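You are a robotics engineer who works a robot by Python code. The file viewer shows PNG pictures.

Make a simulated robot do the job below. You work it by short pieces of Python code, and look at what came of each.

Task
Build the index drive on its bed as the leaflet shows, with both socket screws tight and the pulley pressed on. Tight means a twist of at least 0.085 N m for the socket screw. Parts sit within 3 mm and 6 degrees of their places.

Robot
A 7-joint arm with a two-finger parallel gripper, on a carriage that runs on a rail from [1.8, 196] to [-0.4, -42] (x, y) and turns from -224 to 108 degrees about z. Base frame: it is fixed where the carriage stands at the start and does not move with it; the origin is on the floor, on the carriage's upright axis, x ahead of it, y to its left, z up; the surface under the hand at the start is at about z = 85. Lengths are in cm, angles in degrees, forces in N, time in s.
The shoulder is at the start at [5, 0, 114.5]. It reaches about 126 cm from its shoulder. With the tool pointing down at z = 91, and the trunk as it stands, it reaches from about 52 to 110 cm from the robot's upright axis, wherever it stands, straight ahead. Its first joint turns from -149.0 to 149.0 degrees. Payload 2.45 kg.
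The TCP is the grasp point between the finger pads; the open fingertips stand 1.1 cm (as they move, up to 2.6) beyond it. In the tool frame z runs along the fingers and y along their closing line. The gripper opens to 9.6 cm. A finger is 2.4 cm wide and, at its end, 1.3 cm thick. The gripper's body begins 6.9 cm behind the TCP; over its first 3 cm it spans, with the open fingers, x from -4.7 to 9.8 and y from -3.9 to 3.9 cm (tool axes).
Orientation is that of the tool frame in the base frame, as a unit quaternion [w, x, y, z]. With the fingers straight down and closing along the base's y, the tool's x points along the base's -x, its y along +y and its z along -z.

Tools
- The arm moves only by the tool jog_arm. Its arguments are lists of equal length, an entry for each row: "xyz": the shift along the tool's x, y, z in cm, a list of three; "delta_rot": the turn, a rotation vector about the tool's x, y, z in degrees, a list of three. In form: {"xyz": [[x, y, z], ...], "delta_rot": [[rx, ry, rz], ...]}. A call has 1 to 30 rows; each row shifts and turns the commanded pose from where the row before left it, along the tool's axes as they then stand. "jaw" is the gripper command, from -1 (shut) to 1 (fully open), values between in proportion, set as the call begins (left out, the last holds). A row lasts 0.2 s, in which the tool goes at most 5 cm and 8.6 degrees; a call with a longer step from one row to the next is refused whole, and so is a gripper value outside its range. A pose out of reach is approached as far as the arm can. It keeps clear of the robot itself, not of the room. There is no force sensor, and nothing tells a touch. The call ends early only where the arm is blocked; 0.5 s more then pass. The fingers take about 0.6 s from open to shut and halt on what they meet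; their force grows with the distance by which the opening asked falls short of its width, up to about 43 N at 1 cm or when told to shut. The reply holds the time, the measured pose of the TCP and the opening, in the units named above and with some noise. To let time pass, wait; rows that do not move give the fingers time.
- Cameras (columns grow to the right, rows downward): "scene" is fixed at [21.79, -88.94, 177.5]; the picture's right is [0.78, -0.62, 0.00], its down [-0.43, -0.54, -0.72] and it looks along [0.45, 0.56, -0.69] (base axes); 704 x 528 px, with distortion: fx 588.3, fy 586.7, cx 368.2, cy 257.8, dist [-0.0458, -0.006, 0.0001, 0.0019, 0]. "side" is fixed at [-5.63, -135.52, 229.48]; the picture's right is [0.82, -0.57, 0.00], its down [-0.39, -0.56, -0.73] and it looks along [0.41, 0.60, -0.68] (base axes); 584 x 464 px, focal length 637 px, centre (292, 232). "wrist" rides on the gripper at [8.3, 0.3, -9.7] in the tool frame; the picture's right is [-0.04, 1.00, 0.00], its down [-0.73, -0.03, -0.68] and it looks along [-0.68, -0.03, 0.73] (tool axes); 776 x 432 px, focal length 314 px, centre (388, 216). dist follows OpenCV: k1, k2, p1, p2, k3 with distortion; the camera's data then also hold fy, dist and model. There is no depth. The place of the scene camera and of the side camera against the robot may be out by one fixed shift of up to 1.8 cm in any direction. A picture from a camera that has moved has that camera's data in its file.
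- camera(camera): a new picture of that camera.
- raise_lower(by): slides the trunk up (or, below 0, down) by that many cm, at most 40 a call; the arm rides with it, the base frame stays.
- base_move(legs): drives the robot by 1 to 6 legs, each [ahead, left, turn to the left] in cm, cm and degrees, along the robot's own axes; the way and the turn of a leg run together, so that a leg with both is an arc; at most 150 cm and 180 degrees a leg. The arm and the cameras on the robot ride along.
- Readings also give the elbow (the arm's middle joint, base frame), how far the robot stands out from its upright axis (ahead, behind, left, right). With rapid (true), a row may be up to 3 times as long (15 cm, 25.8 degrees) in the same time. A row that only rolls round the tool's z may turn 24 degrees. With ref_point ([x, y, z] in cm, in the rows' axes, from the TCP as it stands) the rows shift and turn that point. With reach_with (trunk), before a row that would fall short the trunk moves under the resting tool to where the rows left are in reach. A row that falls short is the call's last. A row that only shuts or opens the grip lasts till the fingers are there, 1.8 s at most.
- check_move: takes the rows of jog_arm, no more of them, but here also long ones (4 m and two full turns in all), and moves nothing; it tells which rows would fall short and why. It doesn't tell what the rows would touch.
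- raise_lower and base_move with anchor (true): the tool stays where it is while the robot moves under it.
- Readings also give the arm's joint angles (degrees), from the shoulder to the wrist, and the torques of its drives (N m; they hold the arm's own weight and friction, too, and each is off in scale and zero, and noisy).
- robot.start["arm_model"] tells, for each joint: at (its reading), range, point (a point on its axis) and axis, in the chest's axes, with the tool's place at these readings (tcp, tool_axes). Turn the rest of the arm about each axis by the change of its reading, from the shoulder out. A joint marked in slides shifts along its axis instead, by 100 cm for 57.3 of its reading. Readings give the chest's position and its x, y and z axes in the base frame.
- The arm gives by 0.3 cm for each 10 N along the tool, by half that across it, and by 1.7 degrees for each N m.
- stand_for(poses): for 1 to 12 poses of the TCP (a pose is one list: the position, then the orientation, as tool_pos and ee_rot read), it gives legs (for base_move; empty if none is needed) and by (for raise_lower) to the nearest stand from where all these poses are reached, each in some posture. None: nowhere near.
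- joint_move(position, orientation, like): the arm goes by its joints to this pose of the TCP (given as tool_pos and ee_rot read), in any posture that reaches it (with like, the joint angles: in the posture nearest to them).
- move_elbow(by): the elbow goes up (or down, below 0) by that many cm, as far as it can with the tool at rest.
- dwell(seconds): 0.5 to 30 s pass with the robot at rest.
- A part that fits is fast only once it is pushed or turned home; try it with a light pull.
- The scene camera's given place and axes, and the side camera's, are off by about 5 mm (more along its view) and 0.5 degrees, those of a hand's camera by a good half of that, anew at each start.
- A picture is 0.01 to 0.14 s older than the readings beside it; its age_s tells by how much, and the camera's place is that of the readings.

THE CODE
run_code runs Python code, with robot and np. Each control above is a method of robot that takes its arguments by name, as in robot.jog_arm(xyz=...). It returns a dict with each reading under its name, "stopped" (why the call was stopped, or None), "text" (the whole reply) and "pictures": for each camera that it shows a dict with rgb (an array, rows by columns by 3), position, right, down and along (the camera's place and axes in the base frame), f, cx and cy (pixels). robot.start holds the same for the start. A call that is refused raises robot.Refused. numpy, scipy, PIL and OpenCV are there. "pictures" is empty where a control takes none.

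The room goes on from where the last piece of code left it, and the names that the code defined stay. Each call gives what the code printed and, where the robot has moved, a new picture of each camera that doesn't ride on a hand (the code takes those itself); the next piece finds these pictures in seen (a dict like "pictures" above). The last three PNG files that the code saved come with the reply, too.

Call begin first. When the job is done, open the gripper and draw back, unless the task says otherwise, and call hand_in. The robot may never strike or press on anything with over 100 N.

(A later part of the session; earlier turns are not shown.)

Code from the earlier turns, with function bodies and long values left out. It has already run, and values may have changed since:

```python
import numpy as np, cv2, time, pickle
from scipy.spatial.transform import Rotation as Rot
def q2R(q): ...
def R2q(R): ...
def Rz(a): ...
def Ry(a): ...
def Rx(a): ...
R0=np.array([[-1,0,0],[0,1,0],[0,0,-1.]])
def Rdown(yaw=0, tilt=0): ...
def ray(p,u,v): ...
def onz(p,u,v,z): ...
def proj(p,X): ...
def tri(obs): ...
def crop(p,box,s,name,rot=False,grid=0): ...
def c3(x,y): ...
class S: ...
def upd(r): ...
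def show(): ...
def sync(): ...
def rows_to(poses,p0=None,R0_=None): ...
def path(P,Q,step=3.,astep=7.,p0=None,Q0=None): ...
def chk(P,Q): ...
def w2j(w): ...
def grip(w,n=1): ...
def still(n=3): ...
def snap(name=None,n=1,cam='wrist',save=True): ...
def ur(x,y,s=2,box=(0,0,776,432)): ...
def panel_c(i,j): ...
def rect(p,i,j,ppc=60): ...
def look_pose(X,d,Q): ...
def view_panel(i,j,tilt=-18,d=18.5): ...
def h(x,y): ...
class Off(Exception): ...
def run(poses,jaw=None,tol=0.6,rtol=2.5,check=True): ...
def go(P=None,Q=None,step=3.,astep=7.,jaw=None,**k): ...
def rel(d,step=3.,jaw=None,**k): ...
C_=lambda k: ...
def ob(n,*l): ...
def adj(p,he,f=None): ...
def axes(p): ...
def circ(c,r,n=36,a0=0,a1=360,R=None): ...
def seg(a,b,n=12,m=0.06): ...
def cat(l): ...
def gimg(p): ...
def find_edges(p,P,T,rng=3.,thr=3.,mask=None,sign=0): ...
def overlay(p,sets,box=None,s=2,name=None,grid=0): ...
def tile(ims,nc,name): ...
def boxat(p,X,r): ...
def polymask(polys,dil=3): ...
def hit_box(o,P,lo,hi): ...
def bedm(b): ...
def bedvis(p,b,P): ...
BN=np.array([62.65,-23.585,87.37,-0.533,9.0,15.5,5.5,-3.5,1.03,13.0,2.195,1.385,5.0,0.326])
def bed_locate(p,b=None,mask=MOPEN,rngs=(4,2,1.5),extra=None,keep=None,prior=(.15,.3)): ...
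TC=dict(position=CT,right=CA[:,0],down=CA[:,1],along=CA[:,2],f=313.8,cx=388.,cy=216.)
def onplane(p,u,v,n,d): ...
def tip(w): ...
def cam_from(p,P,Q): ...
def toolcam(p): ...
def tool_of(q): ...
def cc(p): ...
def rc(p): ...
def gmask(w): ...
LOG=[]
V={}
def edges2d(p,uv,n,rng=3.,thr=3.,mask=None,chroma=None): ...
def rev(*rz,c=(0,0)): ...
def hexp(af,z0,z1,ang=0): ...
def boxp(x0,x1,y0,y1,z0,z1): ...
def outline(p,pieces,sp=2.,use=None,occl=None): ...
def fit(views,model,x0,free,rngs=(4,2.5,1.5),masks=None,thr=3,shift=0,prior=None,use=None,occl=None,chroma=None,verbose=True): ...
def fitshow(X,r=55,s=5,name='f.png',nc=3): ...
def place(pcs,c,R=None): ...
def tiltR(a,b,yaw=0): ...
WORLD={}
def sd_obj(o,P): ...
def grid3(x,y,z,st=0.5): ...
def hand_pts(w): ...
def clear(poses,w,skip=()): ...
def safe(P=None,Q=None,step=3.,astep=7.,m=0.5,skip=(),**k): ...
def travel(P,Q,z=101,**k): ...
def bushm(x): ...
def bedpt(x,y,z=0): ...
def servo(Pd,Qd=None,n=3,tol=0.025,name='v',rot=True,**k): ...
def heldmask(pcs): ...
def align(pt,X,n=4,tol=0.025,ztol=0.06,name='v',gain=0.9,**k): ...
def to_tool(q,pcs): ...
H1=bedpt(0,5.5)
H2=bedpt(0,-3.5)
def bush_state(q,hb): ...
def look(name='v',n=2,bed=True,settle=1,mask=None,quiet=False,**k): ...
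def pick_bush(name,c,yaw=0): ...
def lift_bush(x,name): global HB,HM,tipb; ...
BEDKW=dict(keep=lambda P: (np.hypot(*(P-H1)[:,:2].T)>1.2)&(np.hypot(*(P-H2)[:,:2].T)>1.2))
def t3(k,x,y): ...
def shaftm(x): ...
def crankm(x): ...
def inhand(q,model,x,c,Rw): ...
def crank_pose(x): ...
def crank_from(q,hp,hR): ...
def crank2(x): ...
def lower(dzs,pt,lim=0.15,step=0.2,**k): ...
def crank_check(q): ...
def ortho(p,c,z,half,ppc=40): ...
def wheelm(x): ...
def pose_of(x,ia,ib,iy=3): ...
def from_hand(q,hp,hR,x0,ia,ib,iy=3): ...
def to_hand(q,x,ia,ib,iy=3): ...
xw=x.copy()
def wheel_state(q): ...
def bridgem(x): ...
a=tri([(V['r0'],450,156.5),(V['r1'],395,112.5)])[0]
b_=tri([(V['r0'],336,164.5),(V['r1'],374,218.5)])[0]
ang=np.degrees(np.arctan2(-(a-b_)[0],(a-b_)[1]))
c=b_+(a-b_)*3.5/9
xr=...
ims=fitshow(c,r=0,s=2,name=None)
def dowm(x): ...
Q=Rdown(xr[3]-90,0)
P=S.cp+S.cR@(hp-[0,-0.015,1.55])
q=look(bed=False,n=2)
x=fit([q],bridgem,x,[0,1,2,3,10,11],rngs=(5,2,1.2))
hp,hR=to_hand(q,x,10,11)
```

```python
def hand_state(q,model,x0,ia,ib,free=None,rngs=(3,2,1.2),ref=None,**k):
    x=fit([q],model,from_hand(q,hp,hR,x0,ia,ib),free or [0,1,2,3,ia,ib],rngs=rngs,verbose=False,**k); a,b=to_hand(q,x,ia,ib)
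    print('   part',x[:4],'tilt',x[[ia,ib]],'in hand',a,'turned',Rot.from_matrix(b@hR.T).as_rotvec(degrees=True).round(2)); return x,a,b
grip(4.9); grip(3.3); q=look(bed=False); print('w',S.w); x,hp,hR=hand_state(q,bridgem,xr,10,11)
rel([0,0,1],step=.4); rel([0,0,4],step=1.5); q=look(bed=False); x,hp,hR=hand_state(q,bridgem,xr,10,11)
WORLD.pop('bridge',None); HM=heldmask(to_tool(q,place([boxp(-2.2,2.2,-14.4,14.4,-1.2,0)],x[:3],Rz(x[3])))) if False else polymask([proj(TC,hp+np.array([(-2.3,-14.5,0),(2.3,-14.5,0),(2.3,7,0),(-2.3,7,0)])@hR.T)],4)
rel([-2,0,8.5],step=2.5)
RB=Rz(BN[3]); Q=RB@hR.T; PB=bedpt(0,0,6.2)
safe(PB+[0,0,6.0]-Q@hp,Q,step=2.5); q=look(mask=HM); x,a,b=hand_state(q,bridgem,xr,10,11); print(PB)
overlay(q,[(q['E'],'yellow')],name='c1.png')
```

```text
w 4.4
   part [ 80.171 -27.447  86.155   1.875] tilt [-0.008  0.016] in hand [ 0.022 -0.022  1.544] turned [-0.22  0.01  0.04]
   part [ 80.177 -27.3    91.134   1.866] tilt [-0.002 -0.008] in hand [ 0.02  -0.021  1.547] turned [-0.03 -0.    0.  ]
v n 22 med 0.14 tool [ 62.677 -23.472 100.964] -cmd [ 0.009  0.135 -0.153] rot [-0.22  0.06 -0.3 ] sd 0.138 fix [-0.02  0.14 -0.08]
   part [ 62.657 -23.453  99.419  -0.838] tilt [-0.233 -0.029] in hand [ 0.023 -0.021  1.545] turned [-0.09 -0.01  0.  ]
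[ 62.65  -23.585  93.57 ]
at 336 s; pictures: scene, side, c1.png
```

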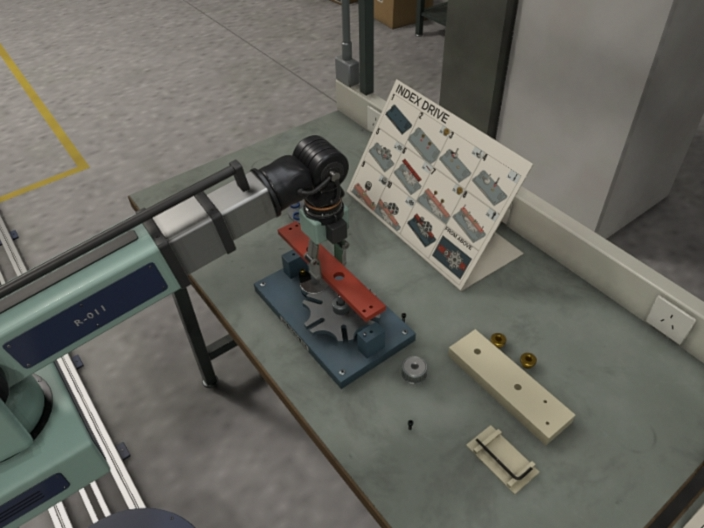

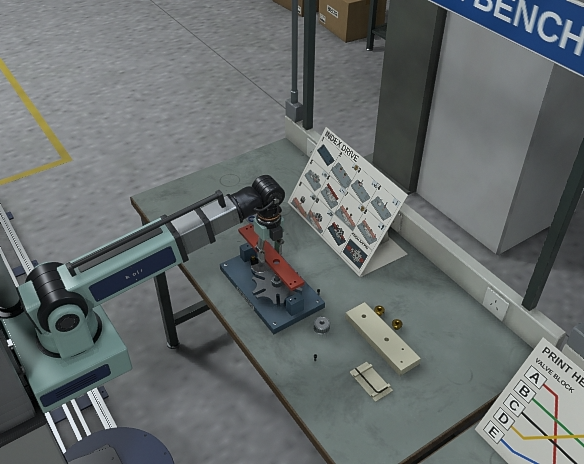

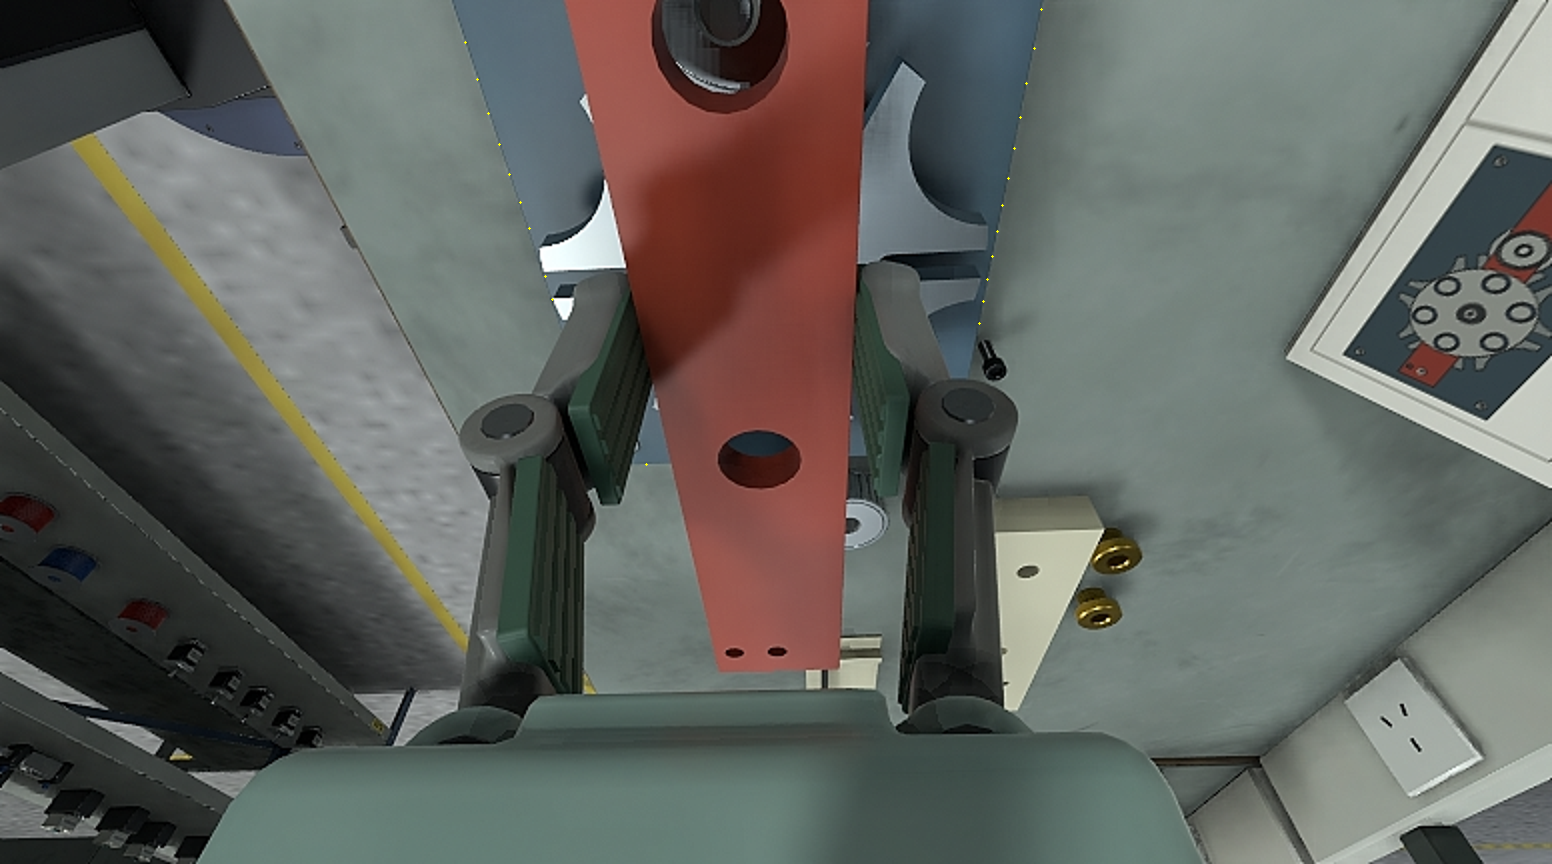

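```python
def blockm(x):
    cx,cy,z,ang,W,L=x; T=Rz(ang); c=[(-W,-L),(W,-L),(W,L),(-W,L)]; l=[]
    for i in range(4): l.append(seg((*c[i],0),(*c[(i+1)%4],0),40 if i%2 else 16,0.02))
    P,D=cat(l); return None,(P@T.T+x[:3],D@T.T)
print(onz(V['S1'],*h(752,532),87.55),onz(V['S1'],*h(757,615),87.55))
good=[V[k] for k in ('S1','S2','B0','C0','C3','C4','C6','C7','C9','C2')]
xbl=fit(good,blockm,[77.3,-57.4,87.55,0,3.5,12.25],range(6),rngs=(5,3,1.5),shift=0.01)
ims=fitshow(c,r=0,s=1,name=None)
def leafm(x):
    o=x[:3]; T=Rz(x[3])@Ry(x[4]); W=x[5]
    l=[seg((0,0,0),(0,-W,0),60,.01),seg((0,0,0),(0,0,25),30,.02),seg((0,-W,0),(0,-W,25),30,.02)]
    P,D=cat(l); return None,(P@T.T+o,D@T.T)
a=tri([(V['S2'],*h(1183,656)),(V['B0'],*h(1255,505))])[0]; b_=tri([(V['S2'],*h(596,656)),(V['B0'],*h(549,503)),(V['r1'],439,267)])[0]; print(a,b_)
xlf=fit(good,leafm,[*a,np.degrees(np.arctan2(-(a-b_)[0],(a-b_)[1])),29.2,np.linalg.norm(a-b_)],range(6),rngs=(4,2,1.2),shift=0.01)
ims2=fitshow(c,r=0,s=1,name=None); tile([ims[0],ims[4],ims2[2],ims2[9]],2,'c1.png')
```

```text
[ 74.138 -45.613  87.55 ] [ 81.111 -45.736  87.55 ]
fit [ 77.364 -57.794  87.588  -0.489   3.51   12.045] sd [0.009 0.02  0.011 0.022 0.003 0.013] med 0.07 n 753 [[-0.01, 0.01, -0.03], [-0.0, 0.01, -0.04], [0.01, -0.01, 0.02], [0.0, -0.0, -0.0], [-0.0, 0.0, 0.05], [0.01, -0.0, 0.0], [-0.0, -0.01, 0.0], [-0.0, -0.0, -0.0], [-0.0, 0.0, 0.0], [0.0, 0.0, 0.0]]
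[89.54   6.647 85.234] [ 87.622 -35.694  85.372]
fit [89.181  6.438 85.544 -2.344 30.136 42.056] sd [0.02  0.02  0.012 0.018 0.072 0.025] med 0.05 n 717 [[-0.0, -0.0, -0.01], [0.02, -0.01, 0.0], [-0.0, 0.04, 0.03], [-0.0, -0.0, -0.01], [0.0, -0.0, -0.0], [0.02, -0.0, 0.03], [-0.0, -0.0, -0.0], [-0.0, -0.02, -0.01], [-0.0, 0.02, 0.01], [-0.01, 0.0, -0.03]]
at 336 s; pictures: c1.png
```

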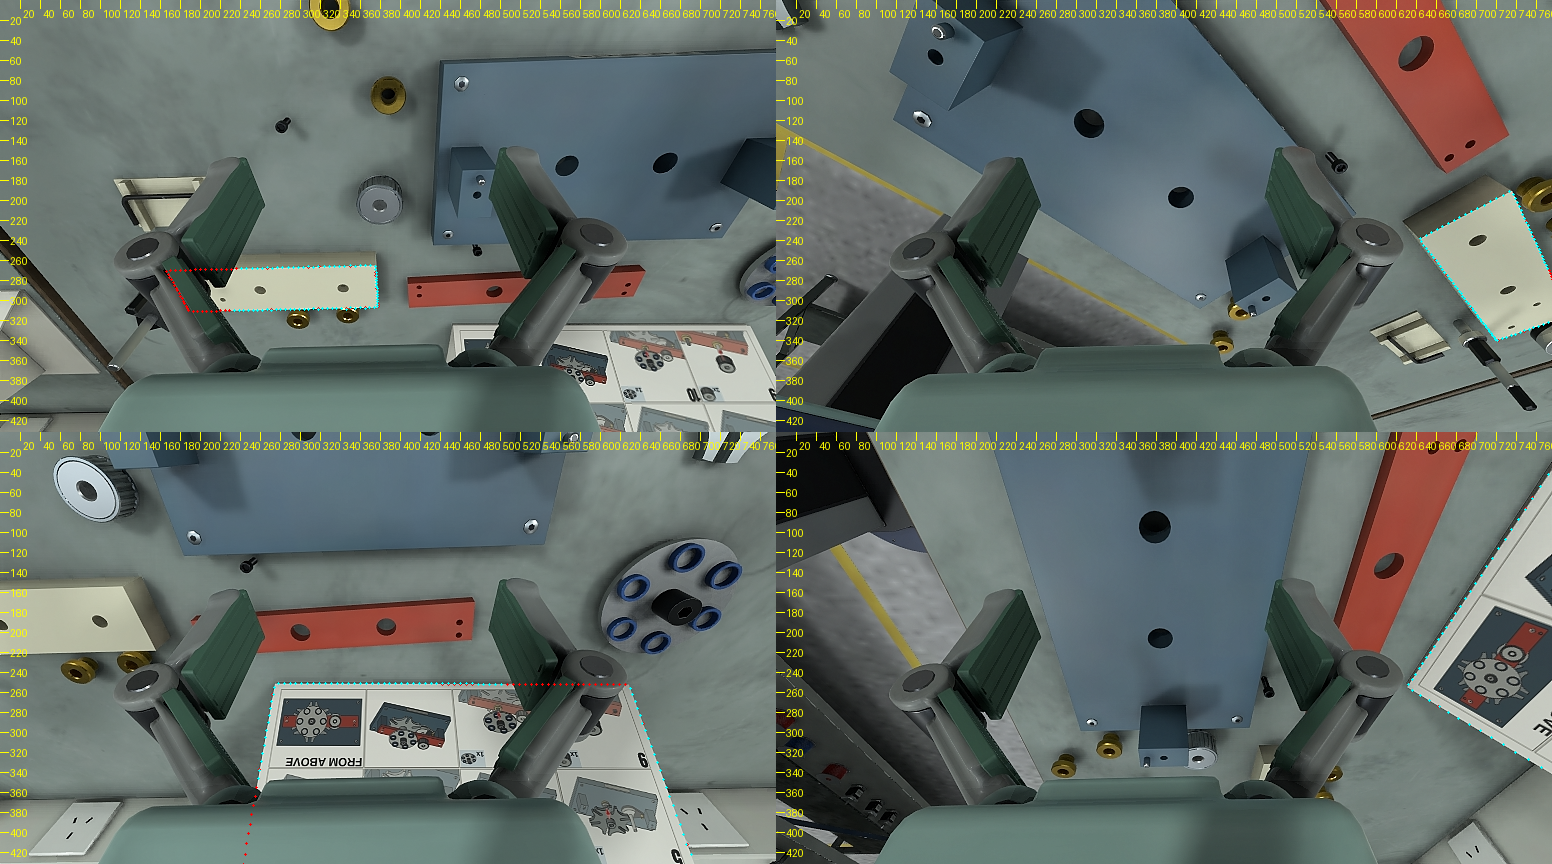

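```python
LO=xlf[:3].copy(); en=Rz(xlf[3])@Ry(xlf[4])@np.array([-1.,0,0])
xwb=xw.copy(); xwb[:4]=[62.655,-27.07,89.097,-0.56]; xwb[12:]=0
def bed_dense():
    c=[bedpt(-9,-15.5),bedpt(9,-15.5),bedpt(9,15.5),bedpt(-9,15.5)]
    return cat([seg(c[i],c[(i+1)%4],55,0.028) for i in range(4)])
LM=cat([bed_dense(),blockm(xbl)[1],leafm(xlf)[1]])
BEDKW['extra']=cat([LM,wheelm(xwb)[1]])
def bridge_state(q):
    x,a,b=hand_state(q,bridgem,xr,10,11); R=tiltR(x[10],x[11],x[3])
    e=[x[:3]+R@[1.5*s,13*s,-1.2]-bedpt(1.5*s,13*s,5) for s in (1,-1)]; print('   dowel holes L',e[0],'R',e[1]); return x,e
q=look(mask=HM); x,e=bridge_state(q)
def bridge_fix(x,dz=None):
    dR=RB@tiltR(x[10],x[11],x[3]).T; d=PB-x[:3]; d[2]=0 if dz is None else d[2]+dz
    go(S.cp+d,dR@S.cR)
bridge_fix(x); q=look(mask=HM); x,e=bridge_state(q)
assert np.abs(np.array(e)[:,:2]).max()<0.2
q=lower([1.5,1.5,1.6],hp,mask=HM,step=.4,lim=.1); x,e=bridge_state(q)
overlay(q,[(q['E'],'yellow')],name='c1.png')
```

```text
v n 165 med 0.07 tool [ 62.686 -23.642 100.945] -cmd [ 0.017 -0.035 -0.173] rot [ 0.13  0.02 -0.17] sd 0.010 fix [-0.02 -0.03 -0.09]
   part [ 62.668 -23.613  99.401  -0.703] tilt [ 0.118 -0.074] in hand [ 0.024 -0.021  1.544] turned [-0.09 -0.01  0.  ]
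   dowel holes L [ 0.058 -0.03   5.86 ] R [-0.019 -0.02   5.802]
v n 165 med 0.08 tool [ 62.685 -23.64  100.945] -cmd [ 0.035 -0.061 -0.172] rot [ 0.24 -0.05 -0.34] sd 0.010 fix [-0.01 -0.04 -0.09]
   part [ 62.666 -23.612  99.4    -0.702] tilt [ 0.113 -0.07 ] in hand [ 0.023 -0.021  1.546] turned [-0.09 -0.01  0.  ]
   dowel holes L [ 0.056 -0.03   5.857] R [-0.02  -0.02   5.802]
pt [ 62.607 -23.641  97.985] lag [-0.025 -0.087 -0.085] rot [ 0.26 -0.07 -0.33] n 173 tq [-1.2 23.5  3.7  2.4 -0.2  0.3]
pt [ 62.657 -23.642  96.456] lag [ 0.026 -0.089 -0.114] rot [ 0.24 -0.05 -0.34] n 193 tq [-1.5 22.7  3.2  2.1 -0.2  0.4]
pt [ 62.644 -23.725  94.835] lag [ 0.013 -0.171 -0.135] rot [ 0.24 -0.04 -0.35] n 181 tq [-1.4 23.1  1.7  1.4 -0.1  0.3]
   part [ 62.644 -23.73   94.832  -0.724] tilt [0.112 0.069] in hand [ 0.016 -0.021  1.551] turned [ 0.03 -0.01  0.01]
   dowel holes L [ 0.036 -0.148  1.286] R [-0.05  -0.137  1.239]
at 342 s; pictures: scene, side, c1.png
```

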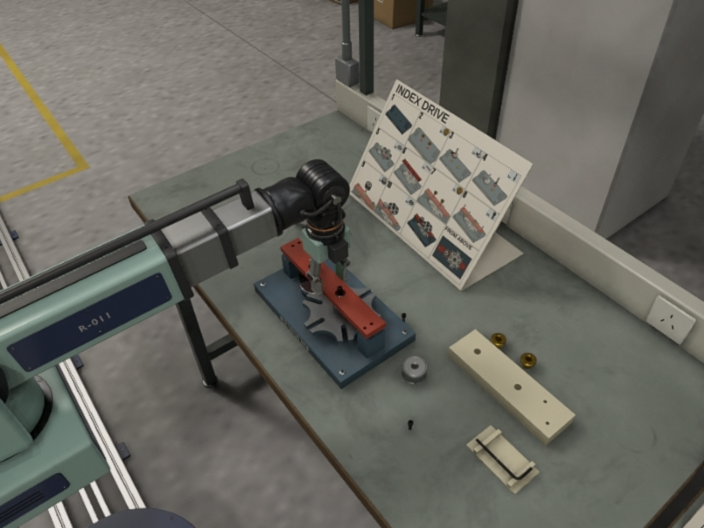

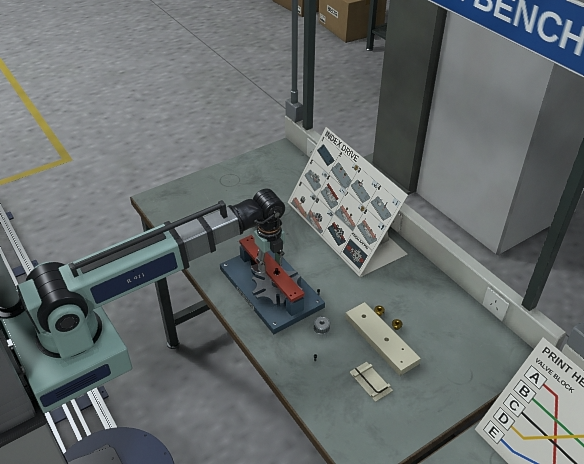

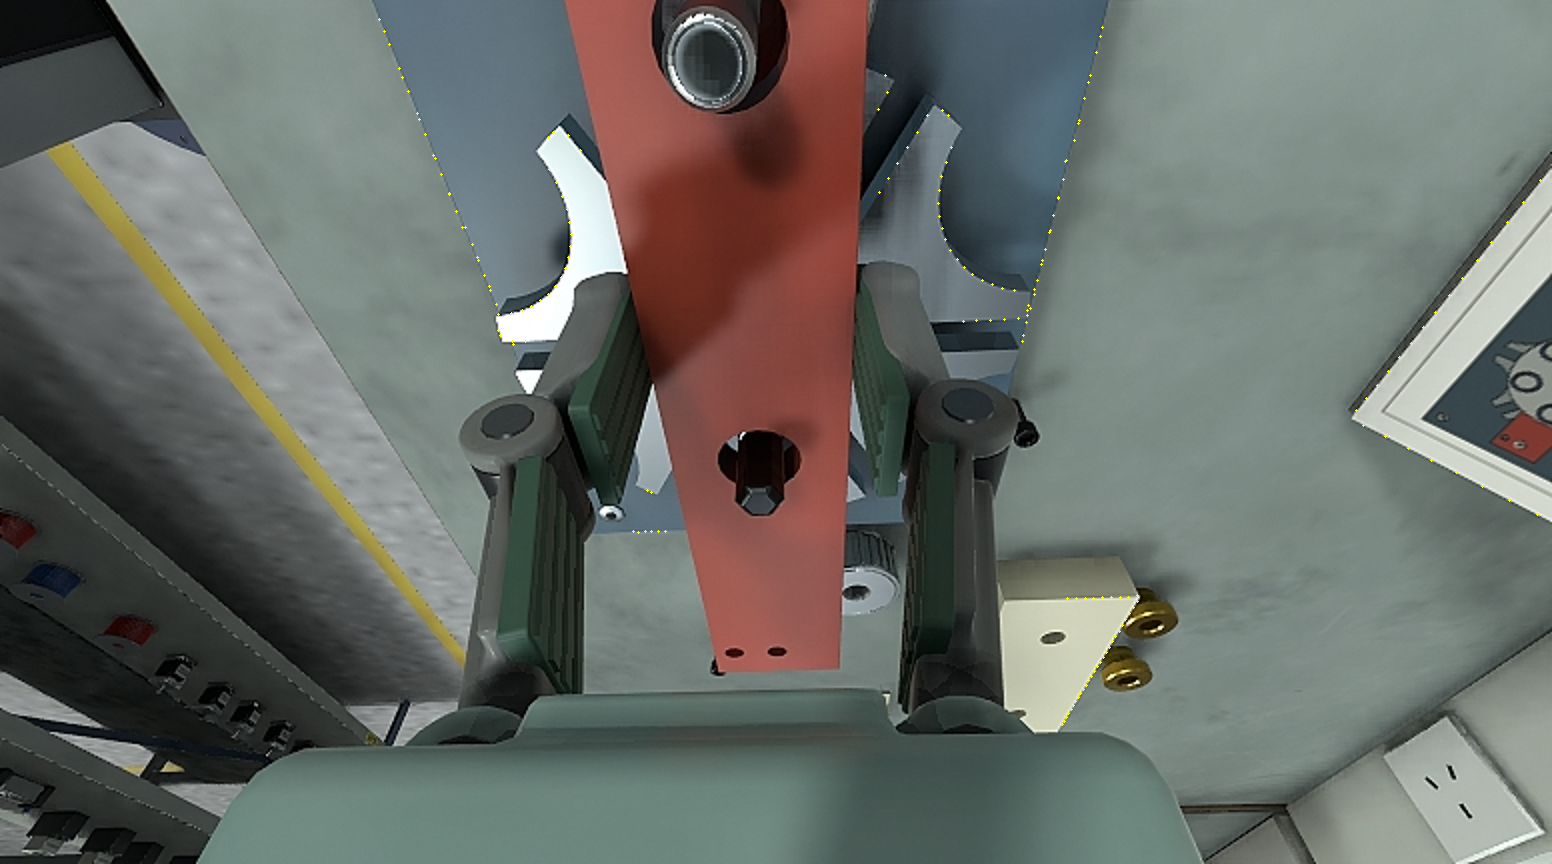

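```python
for i in range(6):
    bridge_fix(x,1.05); q=look(mask=HM); x,e=bridge_state(q)
    if np.abs(np.array(e)[:,:2]).max()<0.04: break
assert np.abs(np.array(e)[:,:2]).max()<0.07
for dz in (.25,.2,.2,.2,.2,.2):
    q=lower([dz],hp,mask=HM,lim=.1); x,e=bridge_state(q)
    if tool_of(q)[0][2]-S.cp[2]>0.08: break
```

```text
v n 177 med 0.07 tool [ 62.634 -23.567  96.154] -cmd [-0.023 -0.133 -0.151] rot [ 0.35  0.04 -0.54] sd 0.007 fix [-0.09 -0.11 -0.06]
   part [ 62.616 -23.538  94.608  -0.731] tilt [0.105 0.105] in hand [ 0.025 -0.019  1.546] turned [ 0.06 -0.01  0.02]
   dowel holes L [0.009 0.043 1.058] R [-0.081  0.055  1.017]
v n 178 med 0.09 tool [ 62.646 -23.559  96.126] -cmd [-0.044 -0.078 -0.191] rot [ 0.12 -0.23 -0.23] sd 0.007 fix [-0.07 -0.06 -0.07]
   part [ 62.637 -23.545  94.577  -0.228] tilt [-0.224 -0.301] in hand [ 0.018 -0.02   1.549] turned [ 0.03 -0.01  0.02]
   dowel holes L [-0.076  0.044  0.965] R [0.062 0.027 1.05 ]
v n 174 med 0.10 tool [ 62.668 -23.567  96.206] -cmd [-0.035 -0.046 -0.154] rot [ 0.22 -0.11 -0.43] sd 0.007 fix [-0.03 -0.06 -0.07]
   part [ 62.649 -23.517  94.67   -0.727] tilt [0.084 0.002] in hand [ 0.046 -0.019  1.536] turned [-0.09 -0.03  0.01]
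   dowel holes L [0.043 0.064 1.119] R [-0.045  0.075  1.081]
v n 181 med 0.12 tool [ 62.701 -23.716  96.177] -cmd [-0.003 -0.127 -0.133] rot [ 0.31 -0.09 -0.13] sd 0.007 fix [-0.01 -0.08 -0.04]
   part [ 62.68  -23.692  94.628  -0.24 ] tilt [0.11  0.163] in hand [ 0.019 -0.02   1.549] turned [ 0.06 -0.01  0.03]
   dowel holes L [-0.04  -0.097  1.079] R [ 0.093 -0.113  1.037]
v n 180 med 0.10 tool [ 62.638 -23.646  96.151] -cmd [-0.036 -0.164 -0.151] rot [ 0.12 -0.32 -0.33] sd 0.007 fix [-0.05 -0.06  0.06]
   part [ 62.63  -23.61   94.616  -0.733] tilt [-0.199 -0.402] in hand [ 0.039 -0.019  1.535] turned [-0.11 -0.01  0.03]
   dowel holes L [ 0.034 -0.035  1.012] R [-0.058 -0.023  1.079]
v n 176 med 0.09 tool [ 62.656 -23.518  96.209] -cmd [-0.038 -0.061 -0.098] rot [-0.16  0.01 -0.53] sd 0.007 fix [-0.05 -0.03 -0.05]
   part [ 62.628 -23.482  94.671  -0.737] tilt [-0.29   0.351] in hand [ 0.041 -0.019  1.537] turned [-0.1  -0.02  0.03]
   dowel holes L [0.016 0.091 1.025] R [-0.076  0.103  1.177]
Traceback (most recent call last):
  File "code56", line 5, in <module>
    assert np.abs(np.array(e)[:,:2]).max()<0.07
           ^^^^^^^^^^^^^^^^^^^^^^^^^^^^^^^^^^^^
AssertionError
at 348 s; pictures: scene, side
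```

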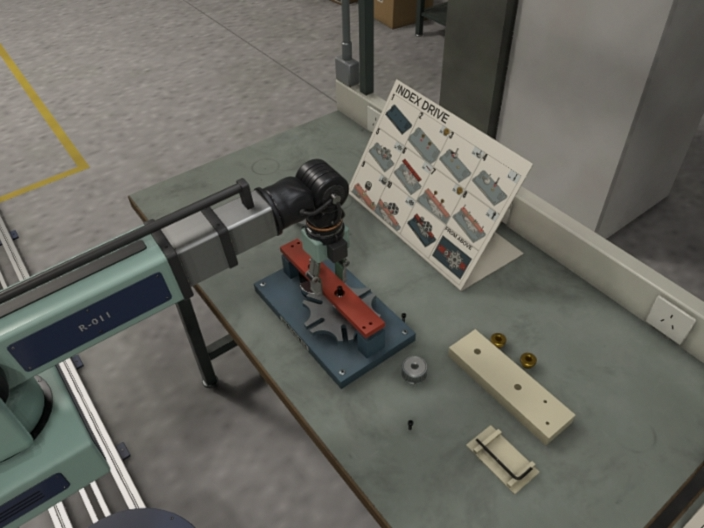

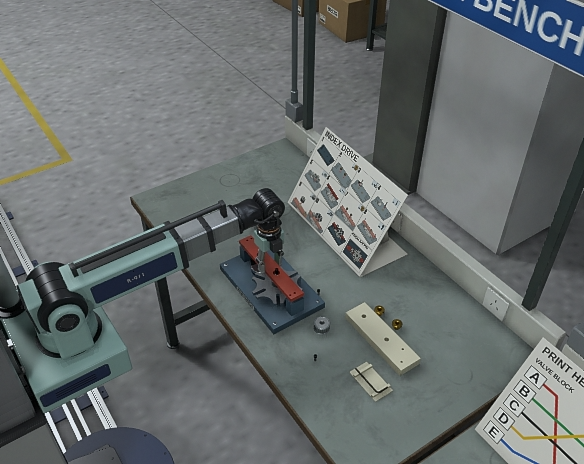

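```python
cp3,cR3=LOG[-4][0],LOG[-4][1]
go(cp3+[0,-0.04,-0.05],cR3)
for i in range(6):
    q=look(mask=HM); x,e=bridge_state(q)
    if np.abs(np.array(e)[:,:2]).max()<0.06: break
    d=PB-x[:3]; d[2]=0; go(S.cp+d*0.6)
assert np.abs(np.array(e)[:,:2]).max()<0.075
for dz in (.25,.2,.2,.2,.2,.2):
    q=lower([dz],hp,mask=HM,lim=.1); x,e=bridge_state(q)
    if tool_of(q)[0][2]-S.cp[2]>0.08: break
```

```text
v n 181 med 0.09 tool [ 62.687 -23.663  96.174] -cmd [-0.016 -0.102 -0.136] rot [-0.15  0.22 -0.43] sd 0.007 fix [-0.03 -0.04 -0.05]
   part [ 62.658 -23.651  94.627  -0.742] tilt [-0.264  0.423] in hand [ 0.017 -0.02   1.548] turned [ 0.   -0.    0.04]
   dowel holes L [ 0.047 -0.078  0.985] R [-0.048 -0.066  1.129]
v n 182 med 0.12 tool [ 62.689 -23.66   96.177] -cmd [-0.009 -0.139 -0.134] rot [-0.16  0.23 -0.43] sd 0.007 fix [-0.05  0.01 -0.01]
   part [ 62.66  -23.645  94.63   -0.746] tilt [-0.273  0.432] in hand [ 0.021 -0.02   1.547] turned [ 0.01 -0.01  0.04]
   dowel holes L [ 0.049 -0.072  0.985] R [-0.047 -0.059  1.135]
v n 177 med 0.13 tool [ 62.63  -23.597  96.154] -cmd [-0.062 -0.112 -0.156] rot [-0.16  0.25 -0.43] sd 0.007 fix [-0.08 -0.1  -0.06]
   part [ 62.601 -23.578  94.609  -0.748] tilt [-0.279  0.458] in hand [ 0.025 -0.019  1.545] turned [ 0.01 -0.01  0.04]
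   dowel holes L [-0.01  -0.005  0.963] R [-0.107  0.007  1.116]
v n 176 med 0.11 tool [ 62.628 -23.599  96.157] -cmd [-0.094 -0.109 -0.153] rot [-0.16  0.25 -0.43] sd 0.007 fix [-0.09 -0.1  -0.06]
   part [ 62.599 -23.577  94.614  -0.749] tilt [-0.274  0.418] in hand [ 0.027 -0.019  1.544] turned [-0.03 -0.01  0.04]
   dowel holes L [-0.011 -0.005  0.97 ] R [-0.108  0.008  1.118]
v n 176 med 0.11 tool [ 62.629 -23.598  96.158] -cmd [-0.123 -0.104 -0.153] rot [-0.16  0.25 -0.43] sd 0.007 fix [-0.11 -0.09 -0.06]
   part [ 62.6   -23.574  94.615  -0.749] tilt [-0.28   0.427] in hand [ 0.029 -0.019  1.542] turned [-0.02 -0.01  0.04]
   dowel holes L [-0.01  -0.001  0.969] R [-0.107  0.011  1.121]
v n 179 med 0.10 tool [ 62.785 -23.587  96.117] -cmd [ 0.004 -0.086 -0.194] rot [-0.15  0.21 -0.42] sd 0.007 fix [-0.03 -0.11  0.06]
   part [ 62.758 -23.57   94.569  -0.745] tilt [-0.274  0.471] in hand [ 0.022 -0.019  1.548] turned [ 0.06 -0.01  0.04]
   dowel holes L [0.146 0.003 0.923] R [0.05  0.015 1.075]
Traceback (most recent call last):
  File "code57", line 8, in <module>
    assert np.abs(np.array(e)[:,:2]).max()<0.075
           ^^^^^^^^^^^^^^^^^^^^^^^^^^^^^^^^^^^^^
AssertionError
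at 355 s; pictures: scene, side
```

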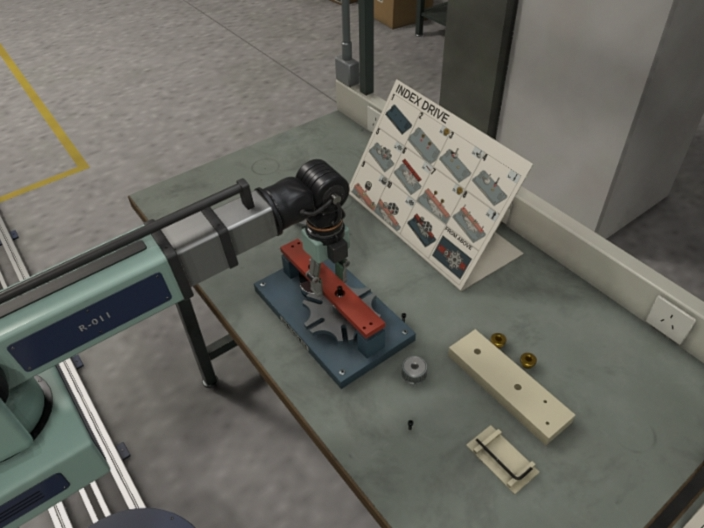

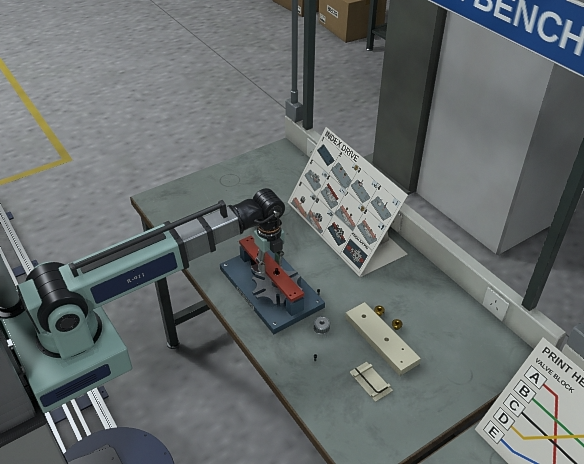

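```python
Qd=RB@hR.T; Qc=Rot.from_rotvec([-0.1,0.05,0.33],degrees=True).as_matrix()@Qd
Pc=PB+[0,0,1.0]-Qd@hp+[0.03,0.11,0.15]
for i in range(6):
    go(Pc+[0,0,0.8],Rot.from_rotvec([0.6,0.8,0.8],degrees=True).as_matrix()@Qc); go(Pc,Qc,step=.3)
    q=look(mask=HM); x,e=bridge_state(q)
    if np.abs(np.array(e)[:,:2]).max()<0.07: break
    d=PB-x[:3]; d[2]=0; Pc=Pc+0.4*d
assert np.abs(np.array(e)[:,:2]).max()<0.085
for dz in (.25,.2,.2,.2,.2,.2):
    q=lower([dz],hp,mask=HM,lim=.1); x,e=bridge_state(q)
    if tool_of(q)[0][2]-S.cp[2]>0.05: break
```

```text
v n 177 med 0.10 tool [ 62.67  -23.645  96.13 ] -cmd [-0.029 -0.148 -0.138] rot [ 0.19  0.03 -0.1 ] sd 0.007 fix [-0.02  0.    0.  ]
   part [ 62.651 -23.599  94.595  -0.356] tilt [ 0.072 -0.014] in hand [ 0.043 -0.019  1.535] turned [-0.1  -0.01  0.05]
   dowel holes L [-0.039 -0.007  1.041] R [ 0.041 -0.017  1.008]
pt [ 62.645 -23.594  94.327] lag [-0.033 -0.122 -0.143] rot [ 0.2   0.02 -0.1 ] n 174 tq [-1.3 22.9  1.7  0.8 -0.2  0.4]
   part [ 62.645 -23.602  94.327  -0.353] tilt [0.116 0.092] in hand [ 0.013 -0.02   1.547] turned [0.02 0.01 0.05]
   dowel holes L [-0.047 -0.009  0.781] R [ 0.034 -0.019  0.734]
pt [ 62.658 -23.597  94.084] lag [-0.019 -0.124 -0.186] rot [ 0.2   0.04 -0.17] n 170 tq [-1.2 22.8  1.3  0.6 -0.2  0.4]
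   part [ 62.659 -23.579  94.096  -0.425] tilt [ 0.102 -0.028] in hand [ 0.038 -0.02   1.535] turned [-0.12 -0.    0.06]
   dowel holes L [-0.014  0.011  0.55 ] R [0.034 0.005 0.502]
pt [ 62.663 -23.599  93.965] lag [-0.014 -0.126 -0.105] rot [ 0.17  0.06 -0.19] n 170 tq [-2.1 23.   1.8  0.7 -0.2  0.5]
   part [ 62.665 -23.581  93.976  -0.46 ] tilt [ 0.063 -0.002] in hand [ 0.038 -0.019  1.537] turned [-0.11 -0.01  0.07]
   dowel holes L [-0.001  0.007  0.42 ] R [0.032 0.003 0.392]
pt [ 62.666 -23.604  93.741] lag [-0.011 -0.13  -0.129] rot [ 0.16  0.06 -0.2 ] n 169 tq [-1.4 23.   1.6  1.4 -0.1  0.5]
   part [ 62.669 -23.596  93.748  -0.482] tilt [0.065 0.083] in hand [ 0.028 -0.019  1.54 ] turned [-0.03  0.01  0.08]
   dowel holes L [ 0.006 -0.008  0.191] R [ 0.029 -0.011  0.166]
pt [ 62.668 -23.607  93.561] lag [-0.011 -0.131 -0.109] rot [ 0.05  0.01 -0.21] n 174 tq [-0.9 22.6  1.2  0.4  0.1  0.6]
   part [ 62.67  -23.606  93.565  -0.488] tilt [-0.051  0.131] in hand [ 0.021 -0.019  1.543] turned [0.07 0.   0.08]
   dowel holes L [ 0.007 -0.021 -0.021] R [ 0.028 -0.023  0.01 ]
pt [ 62.668 -23.608  93.558] lag [-0.011 -0.131  0.088] rot [ 0.04 -0.02 -0.2 ] n 173 tq [-1.4 19.3  0.9  0.2 -0.1  0.6]
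   part [ 62.671 -23.595  93.567  -0.491] tilt [-0.064  0.058] in hand [ 0.033 -0.018  1.538] turned [ 0.02 -0.01  0.08]
   dowel holes L [ 0.01  -0.01  -0.019] R [ 0.03  -0.013  0.013]
at 363 s; pictures: scene, side
```

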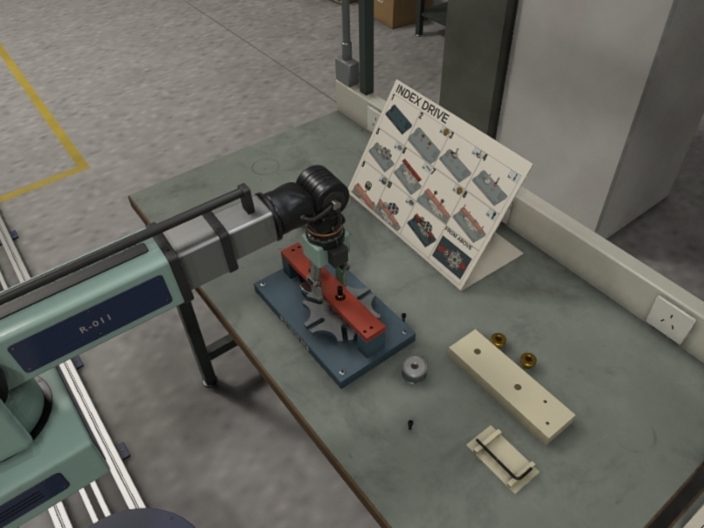

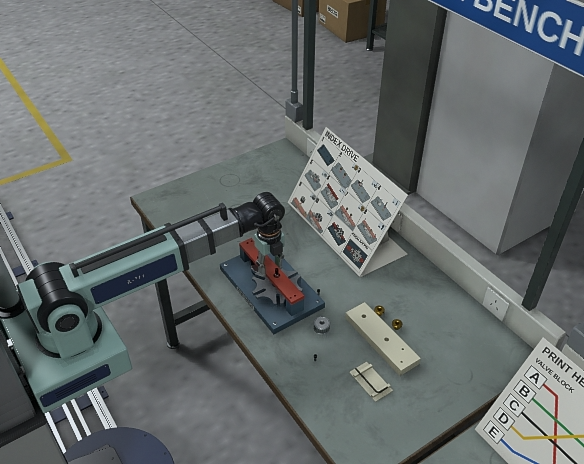

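```python
rel([0,0,-.25],step=.15); rel([0,0,.4],step=.2); grip(5.8); rel([0,0,1],step=.5); rel([0,0,6],step=2)
WORLD['bridge']=('box',(60.3,-38.1,92.3),(65,-9.1,93.6))
xrb=xr.copy(); xrb[:4]=[62.67,-23.6,93.57,-0.5]; xrb[10:12]=0; xrb[12:15]=[5.5,-3.5,13]; xrb[5]=14.4
def occl_bridge(p,P):
    o=RB.T@(p['position']-BN[:3]); Qp=(P-BN[:3])@RB
    return hit_box(o,Qp,np.array([-2.35,-14.5,4.9]),np.array([2.35,14.5,6.35]))&(Qp[:,2]<5.5)
_bedvis=bedvis
def bedvis(p,b,P): return _bedvis(p,b,P)&~occl_bridge(p,P)
BEDKW=dict(keep=lambda P: (P[:,2]<90)&(np.hypot(*(P-H1)[:,:2].T)>1.2)&(np.hypot(*(P-H2)[:,:2].T)>1.2),extra=cat([LM,wheelm(xwb)[1]]))
grip(9.6)
for k,(yaw,tilt,P) in enumerate([(0,8,[59,-23,102]),(90,5,[62.6,-29,102])]):
    print(travel(P,Rdown(yaw,tilt),z=102,m=1.5)); look('a%d'%k,n=3)
A=[V['a0'],V['a1']]
xrb=fit(A,bridgem,xrb,[0,1,2,3,10,11],rngs=(3,1.5,1.2))
xwb=fit(A,wheelm,xwb,[0,1,2,3,12,13],rngs=(3,1.5,1.2))
tile([overlay(v,[(v['E'],'yellow'),(bridgem(xrb)[1][0],'cyan')]) for v in A],1,'c1.png')
```

```text
[('crankshaft', 4.38), ('shaft', 4.46), ('bridge', 7.12), ('wheelhub', 8.88)]
a0 n 484 med 0.18 tool [ 58.97  -23.    101.888] -cmd [-0.03  -0.    -0.112] rot [-0.21 -0.06 -0.54] sd 0.007 fix [-0.03 -0.01 -0.05]
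[('shaft', 5.6), ('bridge', 7.55), ('leaflet', 9.0), ('wheelhub', 9.44)]
a1 n 395 med 0.18 tool [ 62.498 -28.996 101.866] -cmd [-0.102  0.004 -0.134] rot [ 0.03  0.13 -0.43] sd 0.011 fix [-0.06  0.01 -0.08]
fit [ 62.65  -23.581  93.595  -0.423   2.2    14.4     1.019   0.327   0.315   1.501  -0.02   -0.143   5.5    -3.5    13.   ] sd [0.002 0.004 0.004 0.016 0.028 0.131] med 0.14 n 392 
fit [ 62.645 -27.072  89.102  -0.501   0.978   0.545   4.512   7.795   3.059   1.596   2.75    1.659  -0.026  -0.16 ] sd [0.002 0.002 0.004 0.017 0.065 0.048] med 0.11 n 371
at 376 s; pictures: scene, side, c1.png
```

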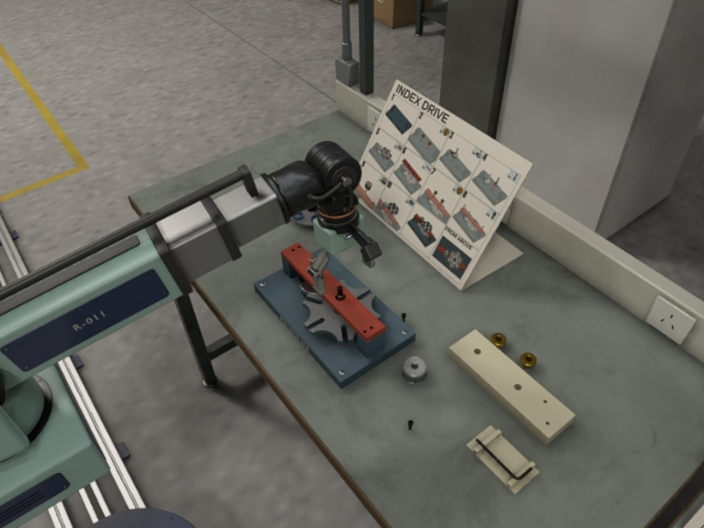

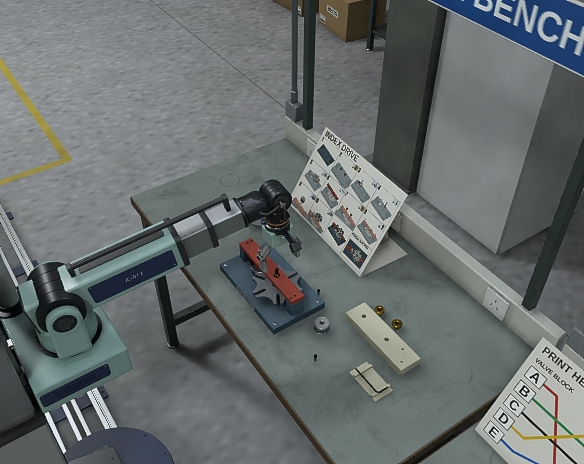

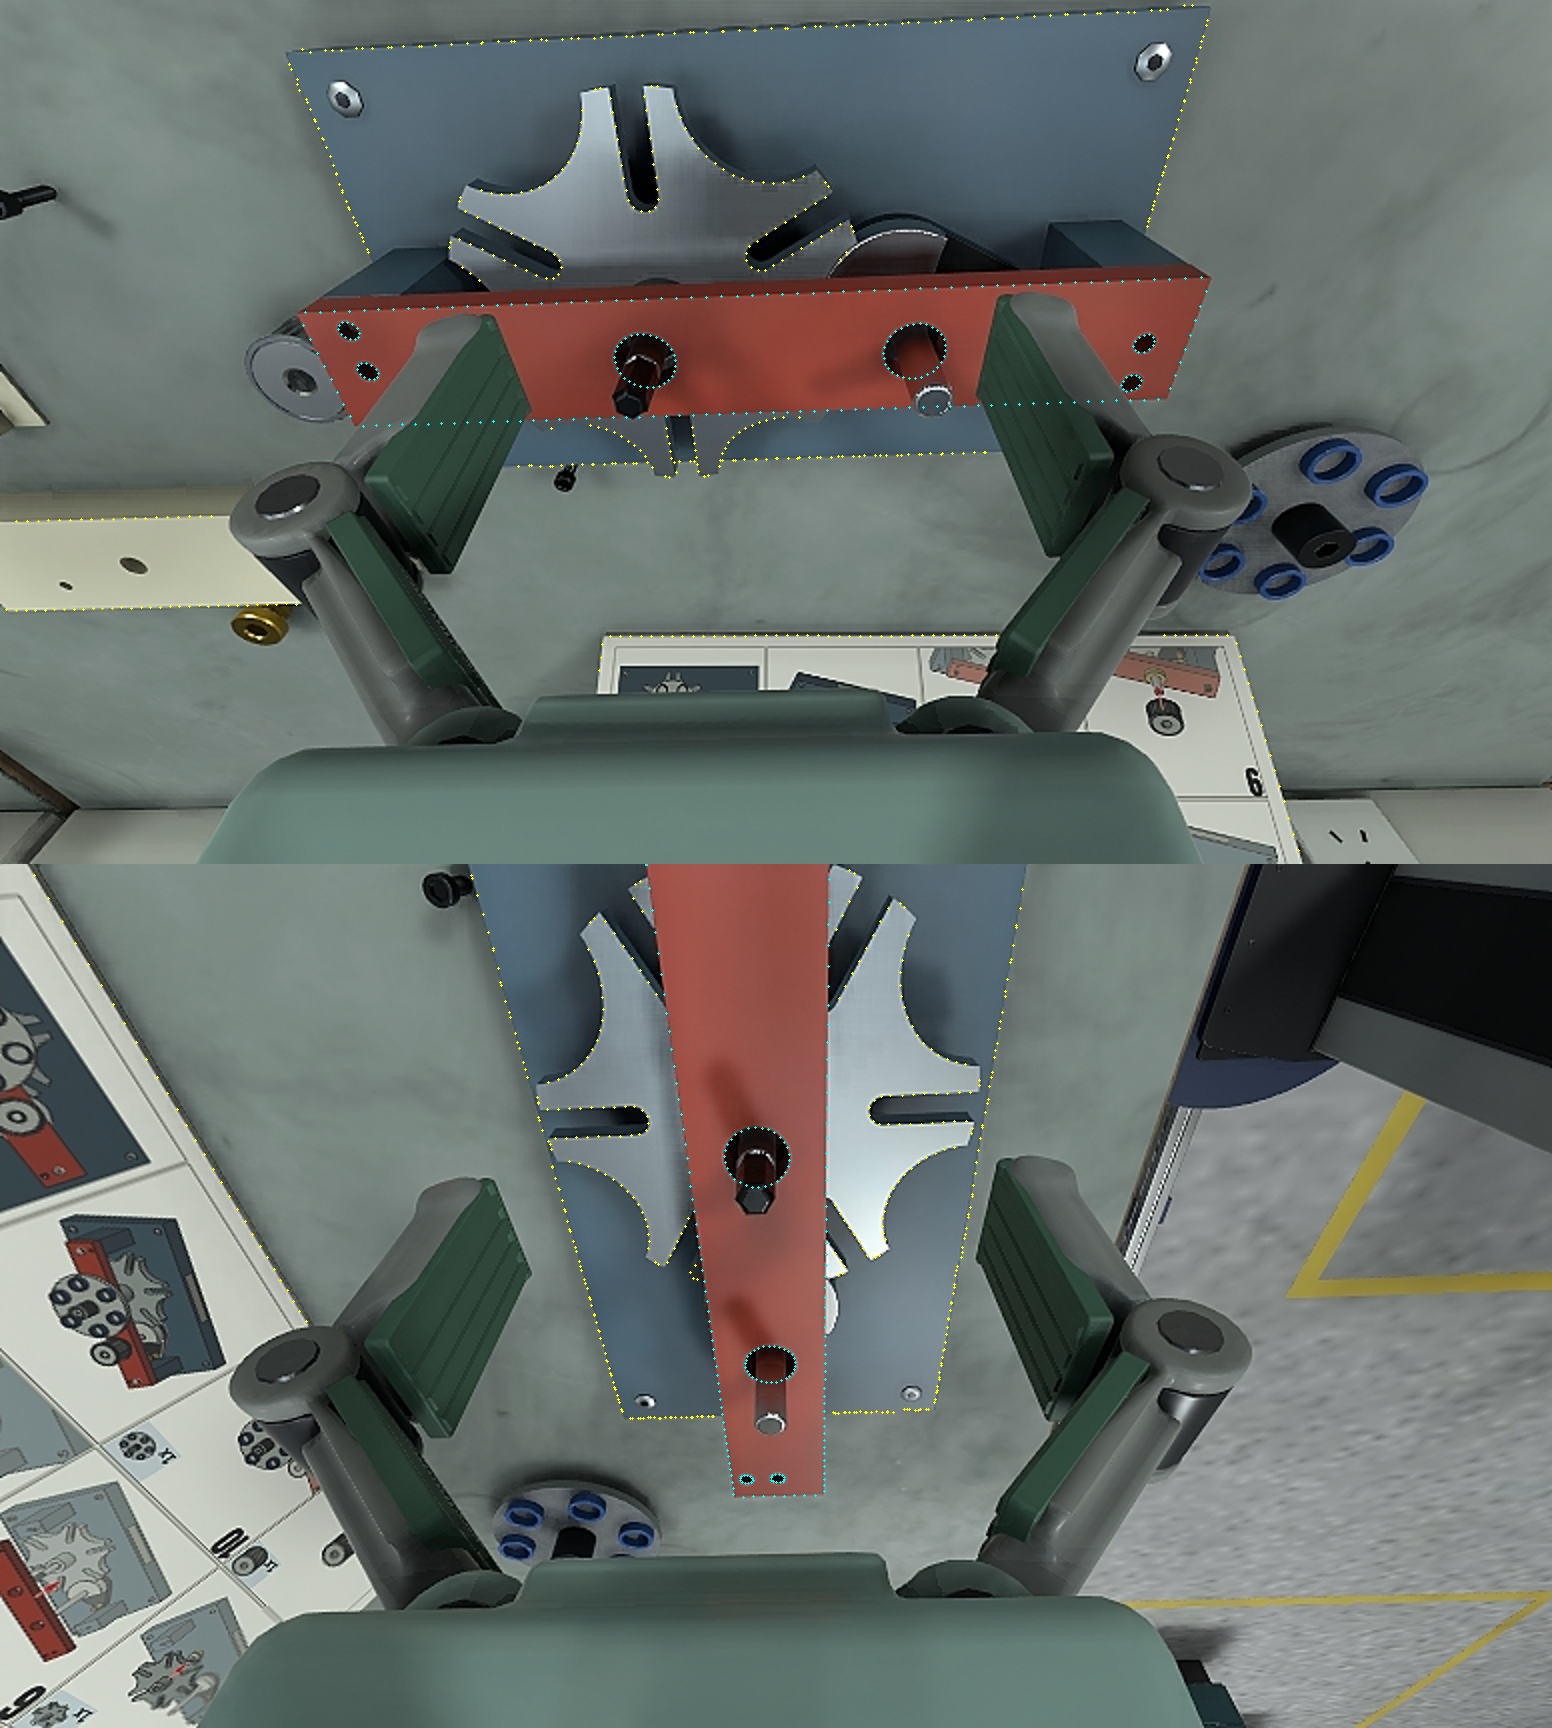

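```python
def topm(x): return place([rev((.5,0),(.6,-.1),(.6,-2.8))],x[:3],tiltR(x[3],x[4])),None
xt1=fit(A,topm,[62.71,-18.11,96.71,0,0],[0,1,2],rngs=(3,1.5)); i1=fitshow(xt1[:3],r=30,s=8,name=None)
def top2(x): return place([np.vstack([hexp(.97,-.2,-2.0),hexp(.67,0,0)])],x[:3],Rz(x[3])),None
xt2=fit(A,top2,[62.61,-27.04,96.42,0],[0,1,2,3],rngs=(3,1.5)); i2=fitshow(xt2[:3],r=30,s=8,name=None); tile(i1+i2,4,'c2.png')
br=bridgem(xrb)[1]; kk=(np.hypot(*(br[0]-H1)[:,:2].T)>1.2)&(np.hypot(*(br[0]-H2)[:,:2].T)>1.2)
BRE=(br[0][kk],br[1][kk]); BEDKW['extra']=cat([LM,wheelm(xwb)[1],BRE])
WORLD['block']=('box',(73.75,-69.9,85),(80.95,-45.7,87.6))
x=pick_bush('b3',(83.16,-49.93)); crop(V['v'],(0,0,776,432),2,'c1.png')
```

```text
fit [ 62.679 -18.084  96.614   0.      0.   ] sd [0.007 0.006 0.016] med 0.26 n 94 
fit [ 62.625 -27.074  96.37    8.064] sd [0.004 0.004 0.01  0.811] med 0.16 n 79 
[('block', 1.72), ('b3', 2.08), ('b4', 2.51), ('table', 3.99)]
v n 71 med 0.08 tool [ 83.052 -50.058  91.444] -cmd [-0.108 -0.128 -0.056] rot [ 0.24  0.1  -0.09] sd 0.085 fix [ 0.05 -0.04 -0.07]
fit [ 83.213 -49.916  86.99    1.487   0.994   0.753   2.004   0.722   0.      0.   ] sd [0.003 0.003] med 0.19 n 97 
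fit [ 83.142 -49.907  86.99    1.48    0.994   0.6    -0.629   0.631   0.      0.   ] sd [0.005 0.004 0.005 0.02  0.    0.004] med 0.21 n 96 
v n 61 med 0.11 tool [ 83.151 -49.932  88.995] -cmd [-0.17  -0.145  0.019] rot [ 0.13  0.19 -0.15] sd 0.089 fix [ 0.02 -0.01  0.08]
fit [ 83.21  -49.938  86.99    1.487   0.994   0.753   2.004   0.722   0.      0.   ] sd [0.003 0.003] med 0.25 n 119 
before closing [-0.065 -0.01   2.004]
at 383 s; pictures: scene, side, c2.png, c1.png
```

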